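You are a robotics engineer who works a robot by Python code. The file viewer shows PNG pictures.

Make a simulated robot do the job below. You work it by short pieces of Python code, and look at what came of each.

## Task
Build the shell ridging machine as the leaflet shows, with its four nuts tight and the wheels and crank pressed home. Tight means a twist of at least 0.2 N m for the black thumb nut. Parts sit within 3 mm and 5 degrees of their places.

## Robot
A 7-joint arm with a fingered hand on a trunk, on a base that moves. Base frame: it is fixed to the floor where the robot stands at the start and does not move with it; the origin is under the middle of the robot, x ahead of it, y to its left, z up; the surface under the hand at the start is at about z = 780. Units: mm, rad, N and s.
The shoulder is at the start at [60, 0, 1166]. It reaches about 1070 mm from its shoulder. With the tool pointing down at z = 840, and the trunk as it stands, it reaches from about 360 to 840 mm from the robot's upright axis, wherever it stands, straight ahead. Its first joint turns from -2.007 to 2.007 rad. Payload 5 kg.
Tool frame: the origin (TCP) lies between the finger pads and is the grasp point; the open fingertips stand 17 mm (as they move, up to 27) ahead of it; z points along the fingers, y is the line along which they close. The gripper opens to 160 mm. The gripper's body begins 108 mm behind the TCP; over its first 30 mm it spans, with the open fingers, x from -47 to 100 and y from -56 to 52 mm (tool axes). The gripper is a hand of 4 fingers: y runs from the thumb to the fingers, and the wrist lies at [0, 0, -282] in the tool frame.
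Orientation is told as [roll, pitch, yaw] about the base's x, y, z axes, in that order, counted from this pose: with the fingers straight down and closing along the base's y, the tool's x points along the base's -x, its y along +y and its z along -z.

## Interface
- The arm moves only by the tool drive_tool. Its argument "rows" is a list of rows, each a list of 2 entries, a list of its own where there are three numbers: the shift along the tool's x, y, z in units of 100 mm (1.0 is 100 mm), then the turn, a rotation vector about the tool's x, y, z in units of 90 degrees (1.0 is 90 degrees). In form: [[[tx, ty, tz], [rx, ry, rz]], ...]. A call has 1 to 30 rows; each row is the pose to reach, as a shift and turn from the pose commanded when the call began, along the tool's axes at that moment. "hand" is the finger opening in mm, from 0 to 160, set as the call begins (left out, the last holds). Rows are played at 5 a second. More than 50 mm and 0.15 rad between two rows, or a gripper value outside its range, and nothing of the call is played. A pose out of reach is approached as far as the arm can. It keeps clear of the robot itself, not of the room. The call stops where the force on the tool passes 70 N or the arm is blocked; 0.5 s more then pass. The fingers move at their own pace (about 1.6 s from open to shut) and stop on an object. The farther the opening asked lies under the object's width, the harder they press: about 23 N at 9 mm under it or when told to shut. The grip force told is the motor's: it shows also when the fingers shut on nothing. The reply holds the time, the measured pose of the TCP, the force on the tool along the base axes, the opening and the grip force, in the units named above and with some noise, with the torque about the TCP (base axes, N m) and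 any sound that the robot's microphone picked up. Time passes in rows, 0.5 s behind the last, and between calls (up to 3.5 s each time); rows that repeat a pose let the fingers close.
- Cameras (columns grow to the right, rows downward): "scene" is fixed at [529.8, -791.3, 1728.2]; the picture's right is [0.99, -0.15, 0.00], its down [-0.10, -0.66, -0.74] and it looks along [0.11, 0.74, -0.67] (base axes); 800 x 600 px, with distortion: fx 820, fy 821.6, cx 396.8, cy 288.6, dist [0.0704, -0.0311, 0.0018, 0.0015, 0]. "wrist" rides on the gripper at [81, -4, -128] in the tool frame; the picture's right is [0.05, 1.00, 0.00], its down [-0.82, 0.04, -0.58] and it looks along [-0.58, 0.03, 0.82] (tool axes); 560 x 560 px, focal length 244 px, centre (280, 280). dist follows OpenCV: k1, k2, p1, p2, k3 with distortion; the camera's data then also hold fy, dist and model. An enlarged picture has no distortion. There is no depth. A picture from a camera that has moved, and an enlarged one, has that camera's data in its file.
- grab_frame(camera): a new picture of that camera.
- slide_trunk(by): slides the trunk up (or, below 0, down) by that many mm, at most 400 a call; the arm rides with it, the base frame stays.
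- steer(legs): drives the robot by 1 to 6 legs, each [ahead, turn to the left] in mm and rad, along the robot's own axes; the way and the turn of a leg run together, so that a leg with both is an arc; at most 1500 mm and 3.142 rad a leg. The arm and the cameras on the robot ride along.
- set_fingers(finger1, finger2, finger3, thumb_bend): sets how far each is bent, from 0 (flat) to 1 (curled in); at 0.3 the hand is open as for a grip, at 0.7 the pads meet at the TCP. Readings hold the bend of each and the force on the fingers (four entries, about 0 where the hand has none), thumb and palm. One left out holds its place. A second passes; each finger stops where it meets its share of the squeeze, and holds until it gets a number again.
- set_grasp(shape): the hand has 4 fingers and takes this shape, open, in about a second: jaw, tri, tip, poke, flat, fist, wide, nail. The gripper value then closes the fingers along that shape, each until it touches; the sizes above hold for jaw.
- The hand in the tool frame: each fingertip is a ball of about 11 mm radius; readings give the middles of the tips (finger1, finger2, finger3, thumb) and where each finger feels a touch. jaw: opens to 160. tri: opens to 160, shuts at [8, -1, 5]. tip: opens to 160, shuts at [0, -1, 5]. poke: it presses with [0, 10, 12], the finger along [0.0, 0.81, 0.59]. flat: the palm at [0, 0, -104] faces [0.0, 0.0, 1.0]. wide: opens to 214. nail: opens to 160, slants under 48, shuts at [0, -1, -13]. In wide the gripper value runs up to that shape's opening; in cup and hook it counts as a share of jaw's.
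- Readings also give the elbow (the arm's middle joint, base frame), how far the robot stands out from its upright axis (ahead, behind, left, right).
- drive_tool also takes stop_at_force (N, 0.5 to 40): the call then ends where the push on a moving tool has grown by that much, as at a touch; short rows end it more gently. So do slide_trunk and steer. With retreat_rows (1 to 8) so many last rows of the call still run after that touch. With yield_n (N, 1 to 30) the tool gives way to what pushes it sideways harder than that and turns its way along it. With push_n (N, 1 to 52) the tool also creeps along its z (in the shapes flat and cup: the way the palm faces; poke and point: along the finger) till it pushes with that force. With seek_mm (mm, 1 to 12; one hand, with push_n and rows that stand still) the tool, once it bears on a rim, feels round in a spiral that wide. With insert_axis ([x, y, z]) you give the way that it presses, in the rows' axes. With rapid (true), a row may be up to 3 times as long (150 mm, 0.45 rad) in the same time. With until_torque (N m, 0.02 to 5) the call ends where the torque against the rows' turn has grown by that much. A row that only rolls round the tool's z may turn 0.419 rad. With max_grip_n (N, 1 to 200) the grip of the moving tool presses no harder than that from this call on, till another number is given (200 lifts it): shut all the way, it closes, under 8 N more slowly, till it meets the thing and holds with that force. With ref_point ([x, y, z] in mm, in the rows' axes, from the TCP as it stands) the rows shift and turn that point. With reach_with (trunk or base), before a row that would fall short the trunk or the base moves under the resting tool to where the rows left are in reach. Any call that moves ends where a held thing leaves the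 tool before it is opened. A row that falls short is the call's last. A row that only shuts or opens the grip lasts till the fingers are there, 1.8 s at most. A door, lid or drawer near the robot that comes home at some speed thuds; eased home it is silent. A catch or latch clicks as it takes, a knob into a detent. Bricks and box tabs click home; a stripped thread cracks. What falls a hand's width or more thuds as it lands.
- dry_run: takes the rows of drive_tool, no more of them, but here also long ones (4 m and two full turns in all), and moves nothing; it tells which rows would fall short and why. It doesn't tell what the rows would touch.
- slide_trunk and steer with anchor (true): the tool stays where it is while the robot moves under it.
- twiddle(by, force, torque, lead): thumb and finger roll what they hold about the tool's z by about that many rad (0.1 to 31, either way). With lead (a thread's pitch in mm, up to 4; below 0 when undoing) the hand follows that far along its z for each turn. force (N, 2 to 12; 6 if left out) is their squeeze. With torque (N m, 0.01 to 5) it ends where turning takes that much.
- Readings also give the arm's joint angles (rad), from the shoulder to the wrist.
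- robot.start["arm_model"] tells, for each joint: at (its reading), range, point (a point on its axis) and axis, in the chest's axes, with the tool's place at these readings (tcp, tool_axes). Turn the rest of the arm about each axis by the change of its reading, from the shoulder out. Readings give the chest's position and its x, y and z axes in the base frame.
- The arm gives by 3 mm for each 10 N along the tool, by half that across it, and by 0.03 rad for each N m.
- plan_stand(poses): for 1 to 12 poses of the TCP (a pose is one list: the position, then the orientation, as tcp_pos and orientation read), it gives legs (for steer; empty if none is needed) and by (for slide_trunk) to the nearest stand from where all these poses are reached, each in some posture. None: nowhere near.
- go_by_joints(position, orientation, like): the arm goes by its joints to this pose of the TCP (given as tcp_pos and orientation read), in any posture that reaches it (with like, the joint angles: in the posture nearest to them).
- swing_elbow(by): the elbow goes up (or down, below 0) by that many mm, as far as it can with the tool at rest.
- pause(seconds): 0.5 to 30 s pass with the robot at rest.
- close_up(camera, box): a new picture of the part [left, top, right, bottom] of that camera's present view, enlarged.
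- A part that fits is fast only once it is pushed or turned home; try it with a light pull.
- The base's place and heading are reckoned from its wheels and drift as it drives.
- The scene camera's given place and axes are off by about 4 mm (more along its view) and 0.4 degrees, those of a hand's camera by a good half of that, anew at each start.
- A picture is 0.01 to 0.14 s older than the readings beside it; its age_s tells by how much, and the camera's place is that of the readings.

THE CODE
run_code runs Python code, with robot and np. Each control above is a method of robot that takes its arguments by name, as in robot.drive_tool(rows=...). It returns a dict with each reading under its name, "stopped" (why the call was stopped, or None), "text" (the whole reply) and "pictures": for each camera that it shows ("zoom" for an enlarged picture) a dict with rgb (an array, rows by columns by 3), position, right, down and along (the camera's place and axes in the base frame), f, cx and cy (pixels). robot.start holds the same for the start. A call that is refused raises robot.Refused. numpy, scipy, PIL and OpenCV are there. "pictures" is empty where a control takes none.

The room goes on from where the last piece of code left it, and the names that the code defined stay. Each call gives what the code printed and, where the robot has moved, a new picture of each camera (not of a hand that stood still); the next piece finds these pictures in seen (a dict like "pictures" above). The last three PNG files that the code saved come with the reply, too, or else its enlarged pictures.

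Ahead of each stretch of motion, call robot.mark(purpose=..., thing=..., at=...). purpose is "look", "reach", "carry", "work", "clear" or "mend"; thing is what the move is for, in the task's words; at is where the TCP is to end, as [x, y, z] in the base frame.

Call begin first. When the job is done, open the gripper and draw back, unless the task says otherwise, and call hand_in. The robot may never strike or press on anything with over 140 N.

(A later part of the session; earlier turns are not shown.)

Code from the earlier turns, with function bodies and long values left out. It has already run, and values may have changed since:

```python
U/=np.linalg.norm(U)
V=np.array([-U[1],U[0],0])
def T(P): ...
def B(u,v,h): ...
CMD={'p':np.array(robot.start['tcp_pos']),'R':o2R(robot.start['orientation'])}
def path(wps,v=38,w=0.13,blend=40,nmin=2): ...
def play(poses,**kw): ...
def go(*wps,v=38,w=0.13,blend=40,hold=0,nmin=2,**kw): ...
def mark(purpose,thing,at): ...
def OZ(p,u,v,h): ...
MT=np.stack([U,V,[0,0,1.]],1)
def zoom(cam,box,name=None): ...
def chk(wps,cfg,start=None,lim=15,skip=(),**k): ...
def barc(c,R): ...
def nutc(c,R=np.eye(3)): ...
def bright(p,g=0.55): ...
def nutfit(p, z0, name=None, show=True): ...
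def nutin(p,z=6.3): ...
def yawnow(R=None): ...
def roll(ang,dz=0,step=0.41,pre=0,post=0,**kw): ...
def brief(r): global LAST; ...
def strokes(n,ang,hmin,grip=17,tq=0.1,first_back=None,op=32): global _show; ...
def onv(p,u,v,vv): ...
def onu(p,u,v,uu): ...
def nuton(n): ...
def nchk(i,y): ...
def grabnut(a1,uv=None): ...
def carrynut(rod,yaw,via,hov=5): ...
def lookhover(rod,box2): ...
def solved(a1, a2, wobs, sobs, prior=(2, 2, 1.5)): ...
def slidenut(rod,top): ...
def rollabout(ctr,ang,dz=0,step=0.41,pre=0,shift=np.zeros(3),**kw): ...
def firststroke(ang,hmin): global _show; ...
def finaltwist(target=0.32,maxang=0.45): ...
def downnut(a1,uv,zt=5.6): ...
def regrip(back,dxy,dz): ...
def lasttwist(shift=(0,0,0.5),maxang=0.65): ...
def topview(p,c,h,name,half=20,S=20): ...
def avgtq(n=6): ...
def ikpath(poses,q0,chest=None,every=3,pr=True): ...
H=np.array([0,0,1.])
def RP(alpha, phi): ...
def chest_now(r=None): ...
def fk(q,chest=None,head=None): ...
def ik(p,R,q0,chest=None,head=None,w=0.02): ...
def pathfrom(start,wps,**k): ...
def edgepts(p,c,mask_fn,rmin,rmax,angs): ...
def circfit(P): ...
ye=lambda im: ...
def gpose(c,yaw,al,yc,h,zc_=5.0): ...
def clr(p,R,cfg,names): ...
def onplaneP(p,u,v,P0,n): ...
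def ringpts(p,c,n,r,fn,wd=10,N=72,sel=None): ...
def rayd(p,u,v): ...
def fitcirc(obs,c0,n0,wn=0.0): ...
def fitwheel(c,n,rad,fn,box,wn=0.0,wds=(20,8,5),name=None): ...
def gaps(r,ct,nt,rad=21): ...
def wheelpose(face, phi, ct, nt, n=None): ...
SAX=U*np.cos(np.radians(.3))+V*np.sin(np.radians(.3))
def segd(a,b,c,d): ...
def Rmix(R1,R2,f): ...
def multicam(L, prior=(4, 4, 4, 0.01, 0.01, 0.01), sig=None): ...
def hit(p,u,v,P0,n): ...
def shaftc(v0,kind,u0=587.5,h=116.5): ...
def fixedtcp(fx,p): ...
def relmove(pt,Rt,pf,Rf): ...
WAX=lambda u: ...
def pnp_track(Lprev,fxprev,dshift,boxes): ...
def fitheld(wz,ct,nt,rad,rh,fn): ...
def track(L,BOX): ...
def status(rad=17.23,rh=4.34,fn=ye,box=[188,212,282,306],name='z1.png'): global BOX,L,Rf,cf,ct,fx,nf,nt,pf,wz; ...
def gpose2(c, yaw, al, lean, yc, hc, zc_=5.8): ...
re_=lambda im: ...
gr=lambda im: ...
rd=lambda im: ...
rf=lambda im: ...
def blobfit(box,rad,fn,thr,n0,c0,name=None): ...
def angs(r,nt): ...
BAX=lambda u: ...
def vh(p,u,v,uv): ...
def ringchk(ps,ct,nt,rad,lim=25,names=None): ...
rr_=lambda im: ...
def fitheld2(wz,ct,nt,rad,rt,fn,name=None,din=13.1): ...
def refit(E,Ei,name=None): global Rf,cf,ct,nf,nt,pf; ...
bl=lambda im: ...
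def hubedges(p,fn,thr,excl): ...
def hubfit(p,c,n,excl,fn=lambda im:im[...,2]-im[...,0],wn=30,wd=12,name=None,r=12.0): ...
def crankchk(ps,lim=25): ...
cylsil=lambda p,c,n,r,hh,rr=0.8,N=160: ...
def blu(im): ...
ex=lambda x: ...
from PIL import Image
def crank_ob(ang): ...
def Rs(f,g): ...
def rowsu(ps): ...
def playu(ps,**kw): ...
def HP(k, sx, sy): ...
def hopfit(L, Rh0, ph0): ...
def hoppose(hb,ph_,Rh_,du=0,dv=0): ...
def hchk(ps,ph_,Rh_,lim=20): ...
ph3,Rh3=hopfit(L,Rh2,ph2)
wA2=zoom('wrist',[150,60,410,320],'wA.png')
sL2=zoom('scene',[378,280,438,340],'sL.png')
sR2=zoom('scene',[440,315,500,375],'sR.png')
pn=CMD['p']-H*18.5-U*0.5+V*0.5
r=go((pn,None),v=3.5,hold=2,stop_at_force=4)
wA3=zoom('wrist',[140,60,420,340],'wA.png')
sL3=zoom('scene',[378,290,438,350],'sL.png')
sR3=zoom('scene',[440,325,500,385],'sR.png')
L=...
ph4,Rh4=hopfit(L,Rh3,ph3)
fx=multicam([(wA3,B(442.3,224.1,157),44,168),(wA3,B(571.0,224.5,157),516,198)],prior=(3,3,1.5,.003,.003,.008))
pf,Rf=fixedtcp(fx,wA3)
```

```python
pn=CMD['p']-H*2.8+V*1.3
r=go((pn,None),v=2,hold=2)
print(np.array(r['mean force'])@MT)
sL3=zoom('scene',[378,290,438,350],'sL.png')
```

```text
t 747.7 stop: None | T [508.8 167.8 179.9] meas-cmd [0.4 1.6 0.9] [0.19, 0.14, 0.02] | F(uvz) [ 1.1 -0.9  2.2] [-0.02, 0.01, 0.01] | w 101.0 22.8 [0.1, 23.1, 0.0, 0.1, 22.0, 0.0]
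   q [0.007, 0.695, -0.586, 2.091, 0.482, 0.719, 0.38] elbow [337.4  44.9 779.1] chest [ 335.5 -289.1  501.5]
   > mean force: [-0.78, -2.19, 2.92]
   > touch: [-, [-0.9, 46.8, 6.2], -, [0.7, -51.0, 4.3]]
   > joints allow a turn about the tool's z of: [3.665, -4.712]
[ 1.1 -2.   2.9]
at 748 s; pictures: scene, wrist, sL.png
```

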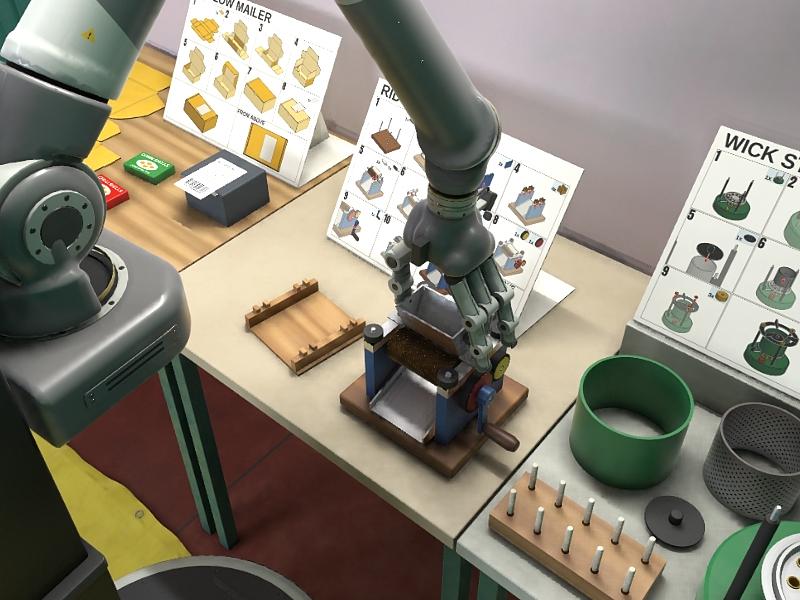

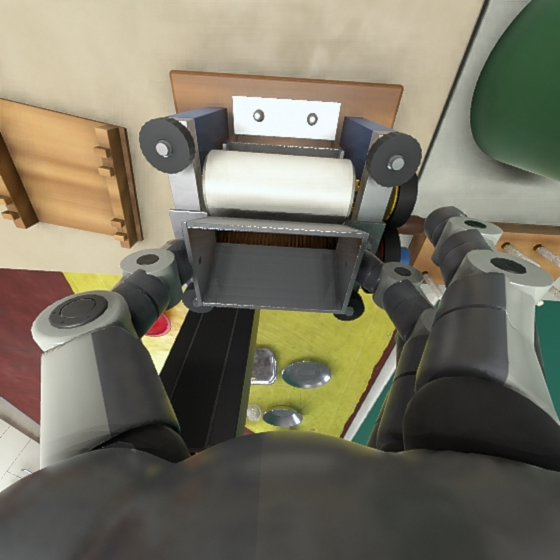

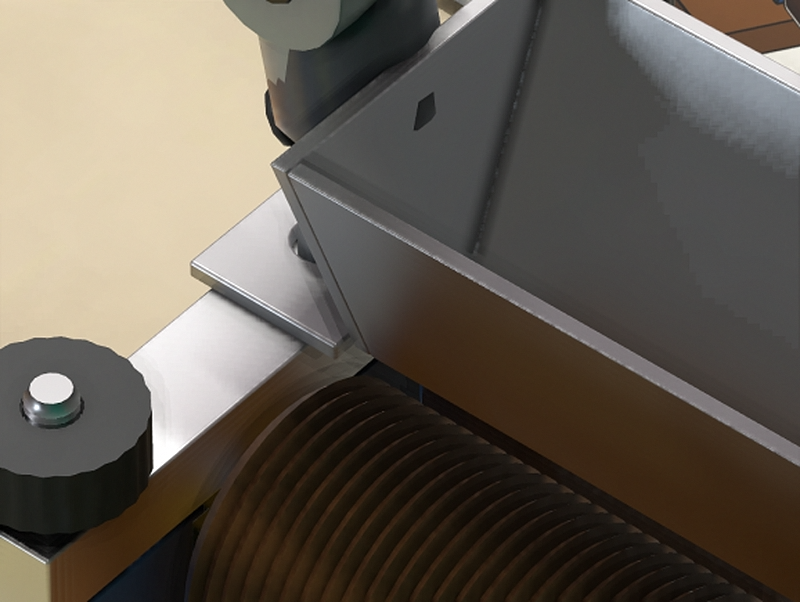

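```python
pn=CMD['p']-V*1.2+H*0.5
r=play([(pn,CMD['R'])])
Rc=CMD['R'].copy()
wps=[(pn+H*55,Rc),(pn+H*125+V*0,Rc)]
print(chk(wps,(125,72,125,-73),lim=15,skip=('hopper',)))
mark('clear','hopper',wps[-1][0])
ps=[(pn,Rc)]*3+path(wps,v=24)
r=play(ps,hand=124)
print(r.get('heard'))
f1=zoom('scene',[340,260,540,460],'f1.png')
f2=zoom('wrist',[190,95,380,285],'f2.png')
```

```text
t 748.0 stop: None | T [508.7 167.7 180. ] meas-cmd [0.3 2.6 0.6] [0.22, 0.11, 0.03] | F(uvz) [1.8 1.  0.2] [0.02, -0.07, -0.09] | w 101.1 23.4 [0.0, 23.6, 0.1, 0.1, 21.0, 0.0]
   q [0.005, 0.693, -0.588, 2.093, 0.483, 0.717, 0.38] elbow [337.4  46.5 775.1] chest [ 335.7 -288.7  501.5]
   > touch: [-, [0.0, 47.0, 6.0], -, [-0.6, -51.2, 3.7]]
   > joints allow a turn about the tool's z of: [3.665, -4.712]
clear: {'pinR': (11.4, 'f2', [508.0, 165.0, 181.0])}
11.4
t 752.2 stop: None | T [508.2 165.3 305.2] meas-cmd [-0.2  0.3  0.8] [0.21, 0.13, 0.02] | F(uvz) [-0.3 -0.4 -0.5] [-0.03, -0.03, 0.03] | w 124.2 0.1 [0.0, 0.1, 0.0, 0.0, 0.0, 0.0]
   q [-0.157, 0.445, -0.784, 2.079, 0.154, 0.988, 0.497] elbow [314.9 -38.7 835.4] chest [ 335.4 -288.8  501.5]
   > joints allow a turn about the tool's z of: [4.189, -4.363]
None
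at 752 s; pictures: scene, wrist, f1.png, f2.png
```

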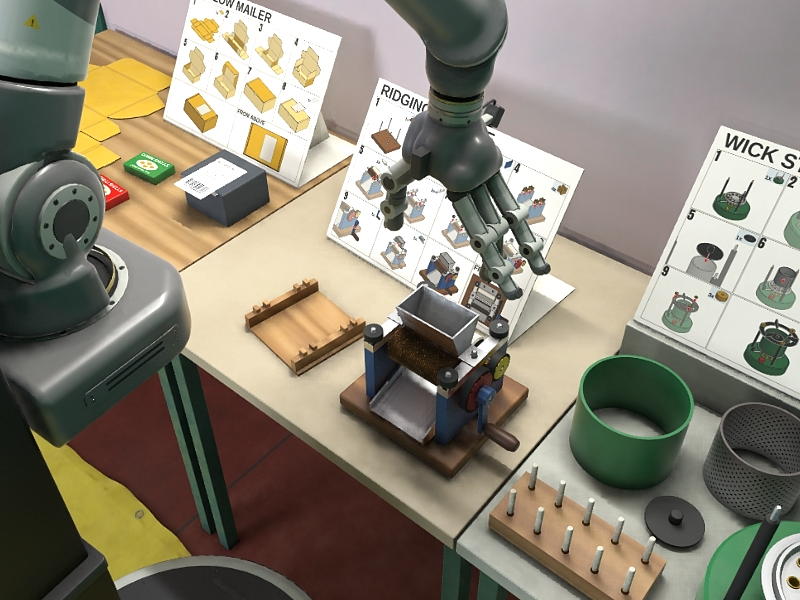

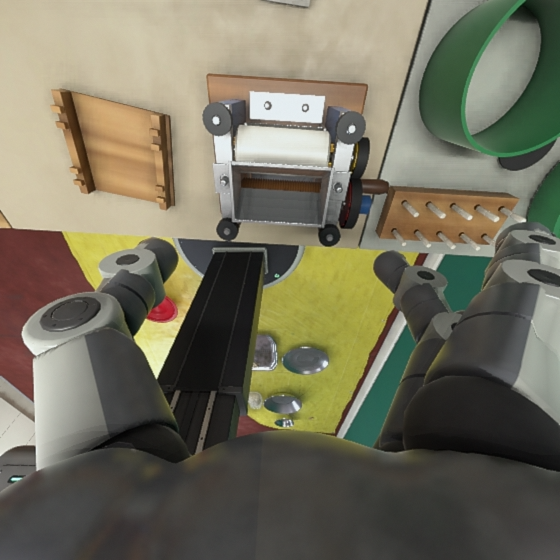

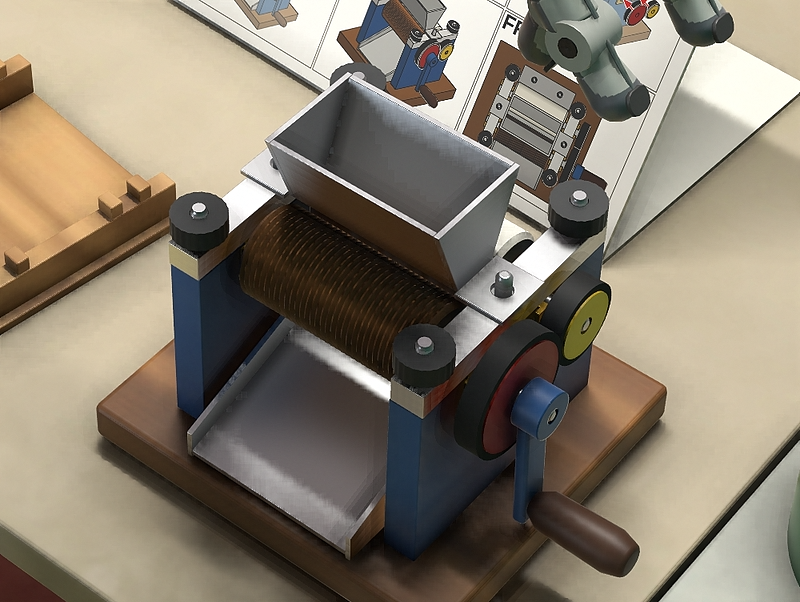

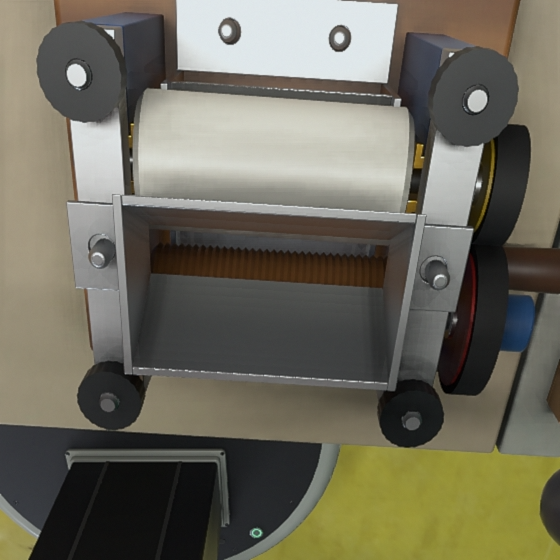

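```python
l1=zoom('scene',[410,240,520,330],'l1.png')
l2=zoom('scene',[322,185,432,280],'l2.png')
m1=zoom('scene',[440,335,540,460],'m1.png')
```

```text
at 752 s; pictures: l1.png, l2.png, m1.png
```

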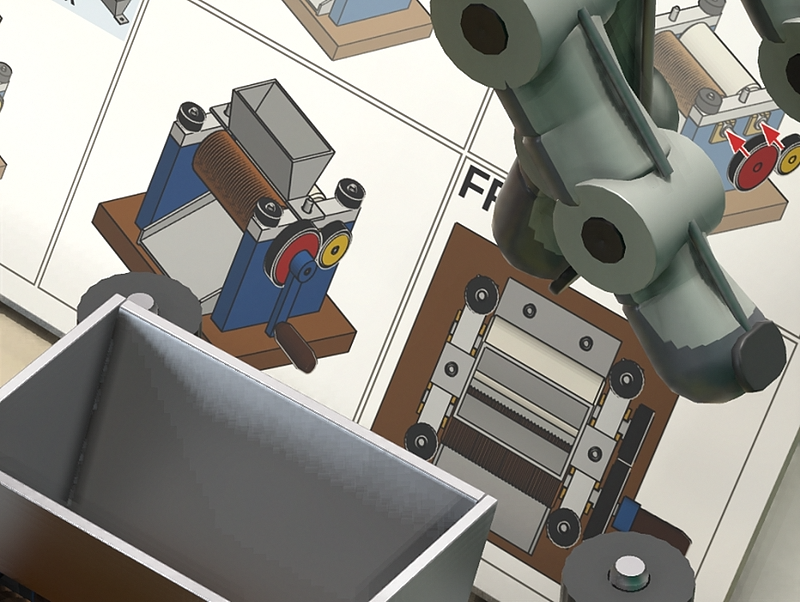

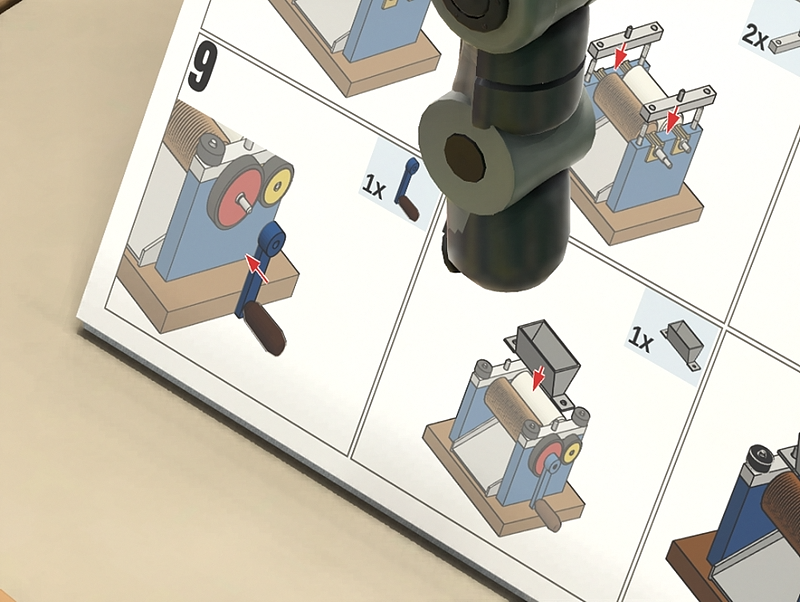

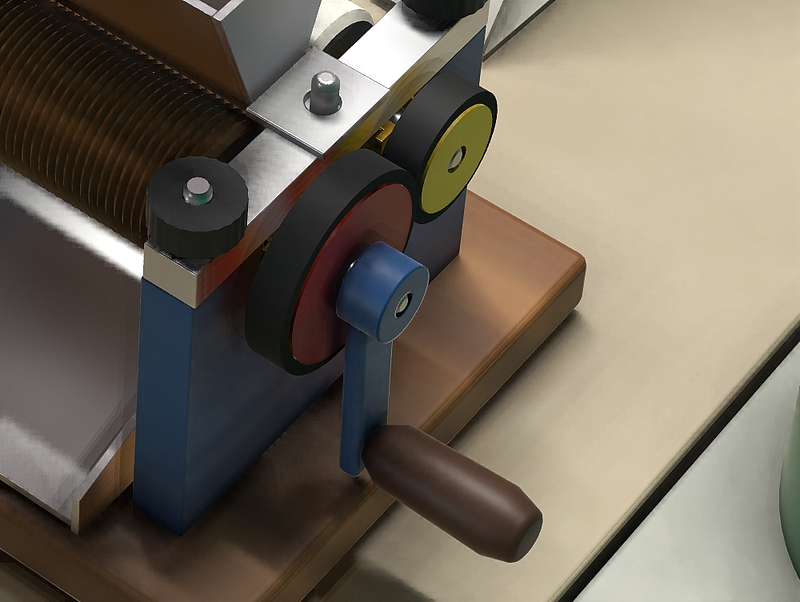

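```python
g1=zoom('wrist',[200,120,290,210],'g1.png')
g2=zoom('wrist',[300,130,400,230],'g2.png')
g3=zoom('scene',[355,305,445,395],'g3.png')
```

```text
at 752 s; pictures: g1.png, g2.png, g3.png
```

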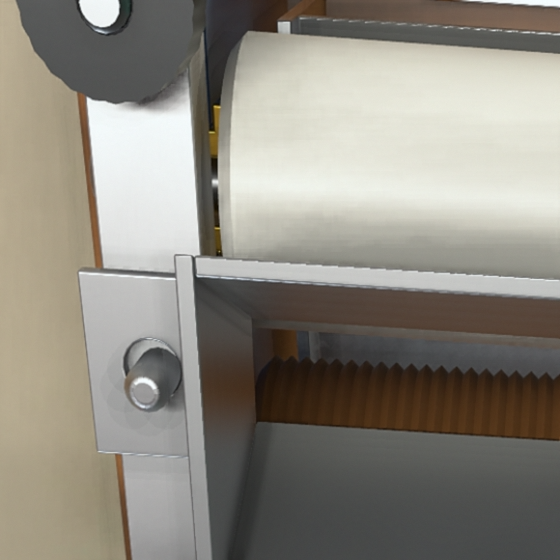

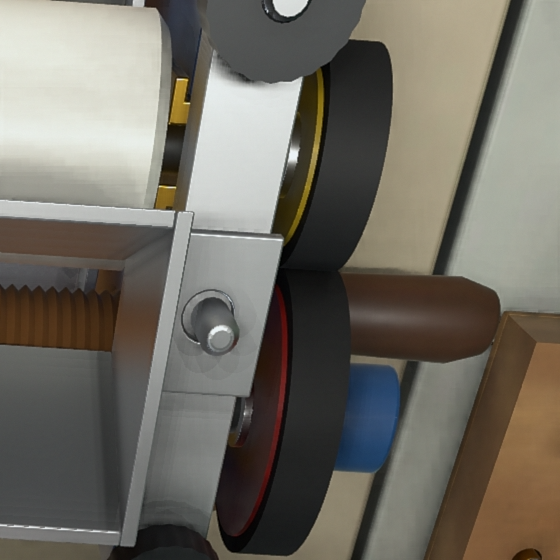

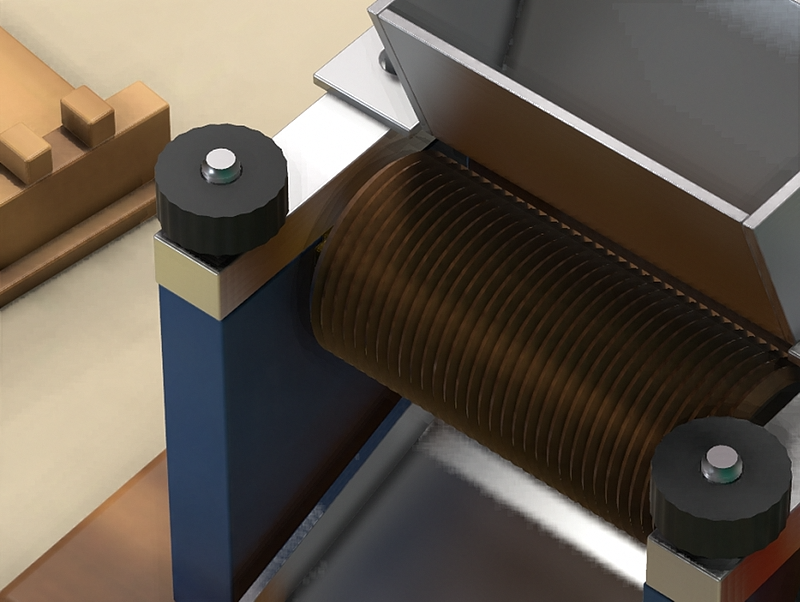

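```python
fx=multicam([(f2,B(442.3,224.1,157),76,74),(f2,B(571.0,224.5,157),477,101),(f2,B(443.5,107.8,157),107,405),(f2,B(571.7,108.7,157),411,422)])
G1,G2,F2=fx(g1),fx(g2),fx(f2)
a=OZ(G1,229,170,140.3);b=OZ(G2,156,150,140.3);print('white ends',a,b,'centre',(a[0]+b[0])/2)
print('bar inner',OZ(G1,199,170,138.5),OZ(G2,192,150,138.5))
print('holes',OZ(G1,153,367,141),OZ(G2,208,317,141),'pins',OZ(G1,145,391,151.3),OZ(G2,221,339,151.3))
rim=np.array([OZ(F2,x,y,186) for x,y in ((112,195),(425,215),(397,390),(126,374))]);print(rim,rim.mean(0))
print('yellow top edges',OZ(G2,330,120,137.9),OZ(G2,390,120,137.9),'red',OZ(G2,292,400,148.9),OZ(G2,346,400,148.9))
# crank in scene
hub=hit(m1,403,305,B(0,141.3,0),V);print('shaft tip',hub)
for u in (hub[0]+44,hub[0]+46,hub[0]+48): print('handle end',hit(m1,527,533,B(u,0,0),SAX))
print('arm edges', hit(m1,364,345,B(hub[0]-4,0,0),SAX),hit(m1,361,440,B(hub[0]-4,0,0),SAX))
print('yellow tip',hit(m1,457,159,B(0,194.5,0),V))
```

```text
cam shift [-0.84, -0.55, 0.55] [0.1, -0.51, -0.09] res/sig [0.6 0.9 0.7 1.1]
white ends [458.3 199.4 140.3] [555.6 196.6 140.3] centre 506.9494788313738
bar inner [452.8 198.8 138.5] [562.8 196.7 138.5]
holes [442.9 166.4 141. ] [571.7 166.6 141. ] pins [443.4 165.3 151.3] [572.9 165.5 151.3]
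[[457.4 195.7 186. ]
 [555.5 196.3 186. ]
 [557.  136.6 186. ]
 [458.2 135.9 186. ]] [507.  166.1 186. ]
yellow top edges [588.  203.4 137.9] [599.3 204.1 137.9] red [590.6 153.5 148.9] [601.6 154.2 148.9]
shaft tip [618.9 141.3 115.2]
handle end [662.1 148.9  43.6]
handle end [664.1 145.   49.1]
handle end [666.2 141.2  54.7]
arm edges [614.2 130.9 104.3] [614.2 134.2  60.2]
yellow tip [599.5 194.5 115.9]
at 752 s; pictures: none, as the robot has not moved
```

```python
for u,(x,y) in ((630,(400,316)),(650,(450,319))):
    print('wrist handle axis at h=49.5',OZ(G2,x,y,49.5))
print('wrist hub axis',OZ(G2,365,418,116.9))
print('scene', OZ(m1,527,533,49.5), OZ(m1,403,305,116.9))
```

```text
wrist handle axis at h=49.5 [643.5 143.3  49.5]
wrist handle axis at h=49.5 [657.1 143.5  49.5]
wrist hub axis [617.9 139.3 116.9]
scene [664.3 144.8  49.5] [619.7 140.  116.9]
at 752 s; pictures: none, as the robot has not moved
```

```python
s0=robot.start['pictures']['scene']['rgb'];s1=robot.grab_frame(camera='scene')['pictures']['scene']['rgb']
Image.fromarray(np.vstack([s0,s1]).astype(np.uint8)).save('cmp.png')
```

```text
at 752 s; pictures: cmp.png
```

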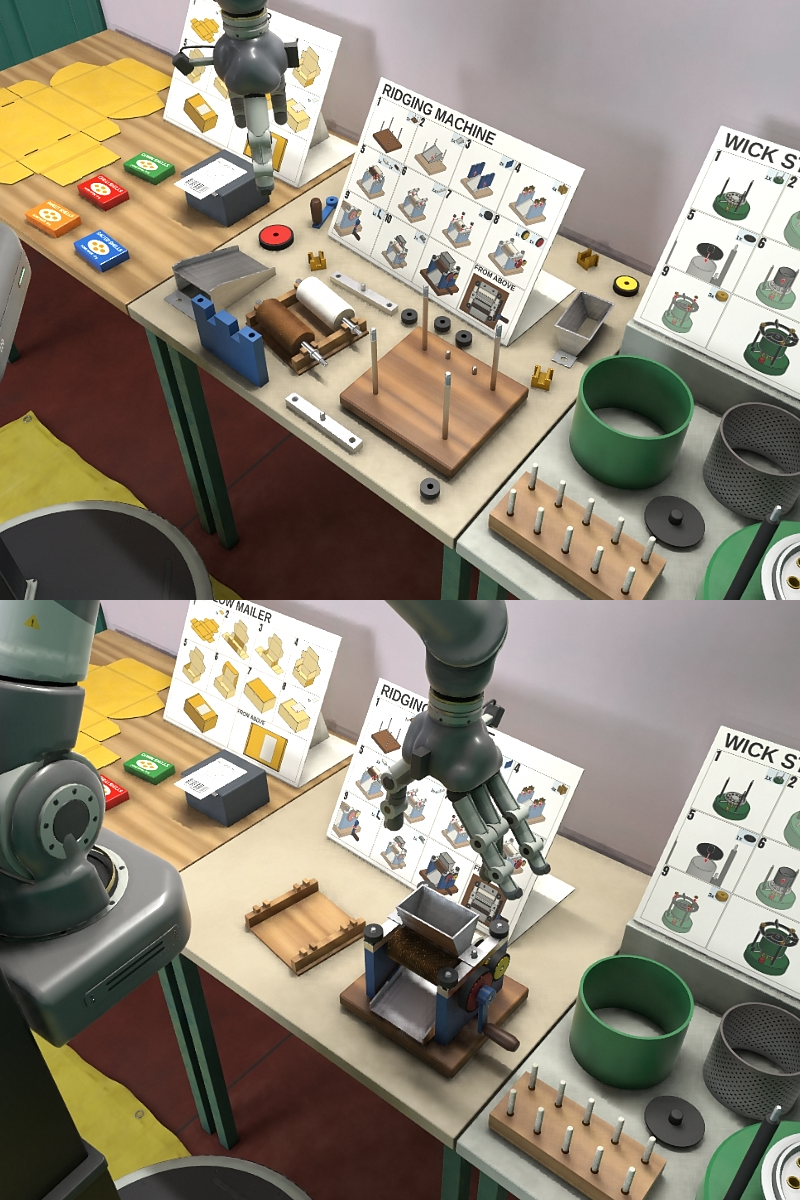

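Request:
hand_in()

```text
Handed in.
```

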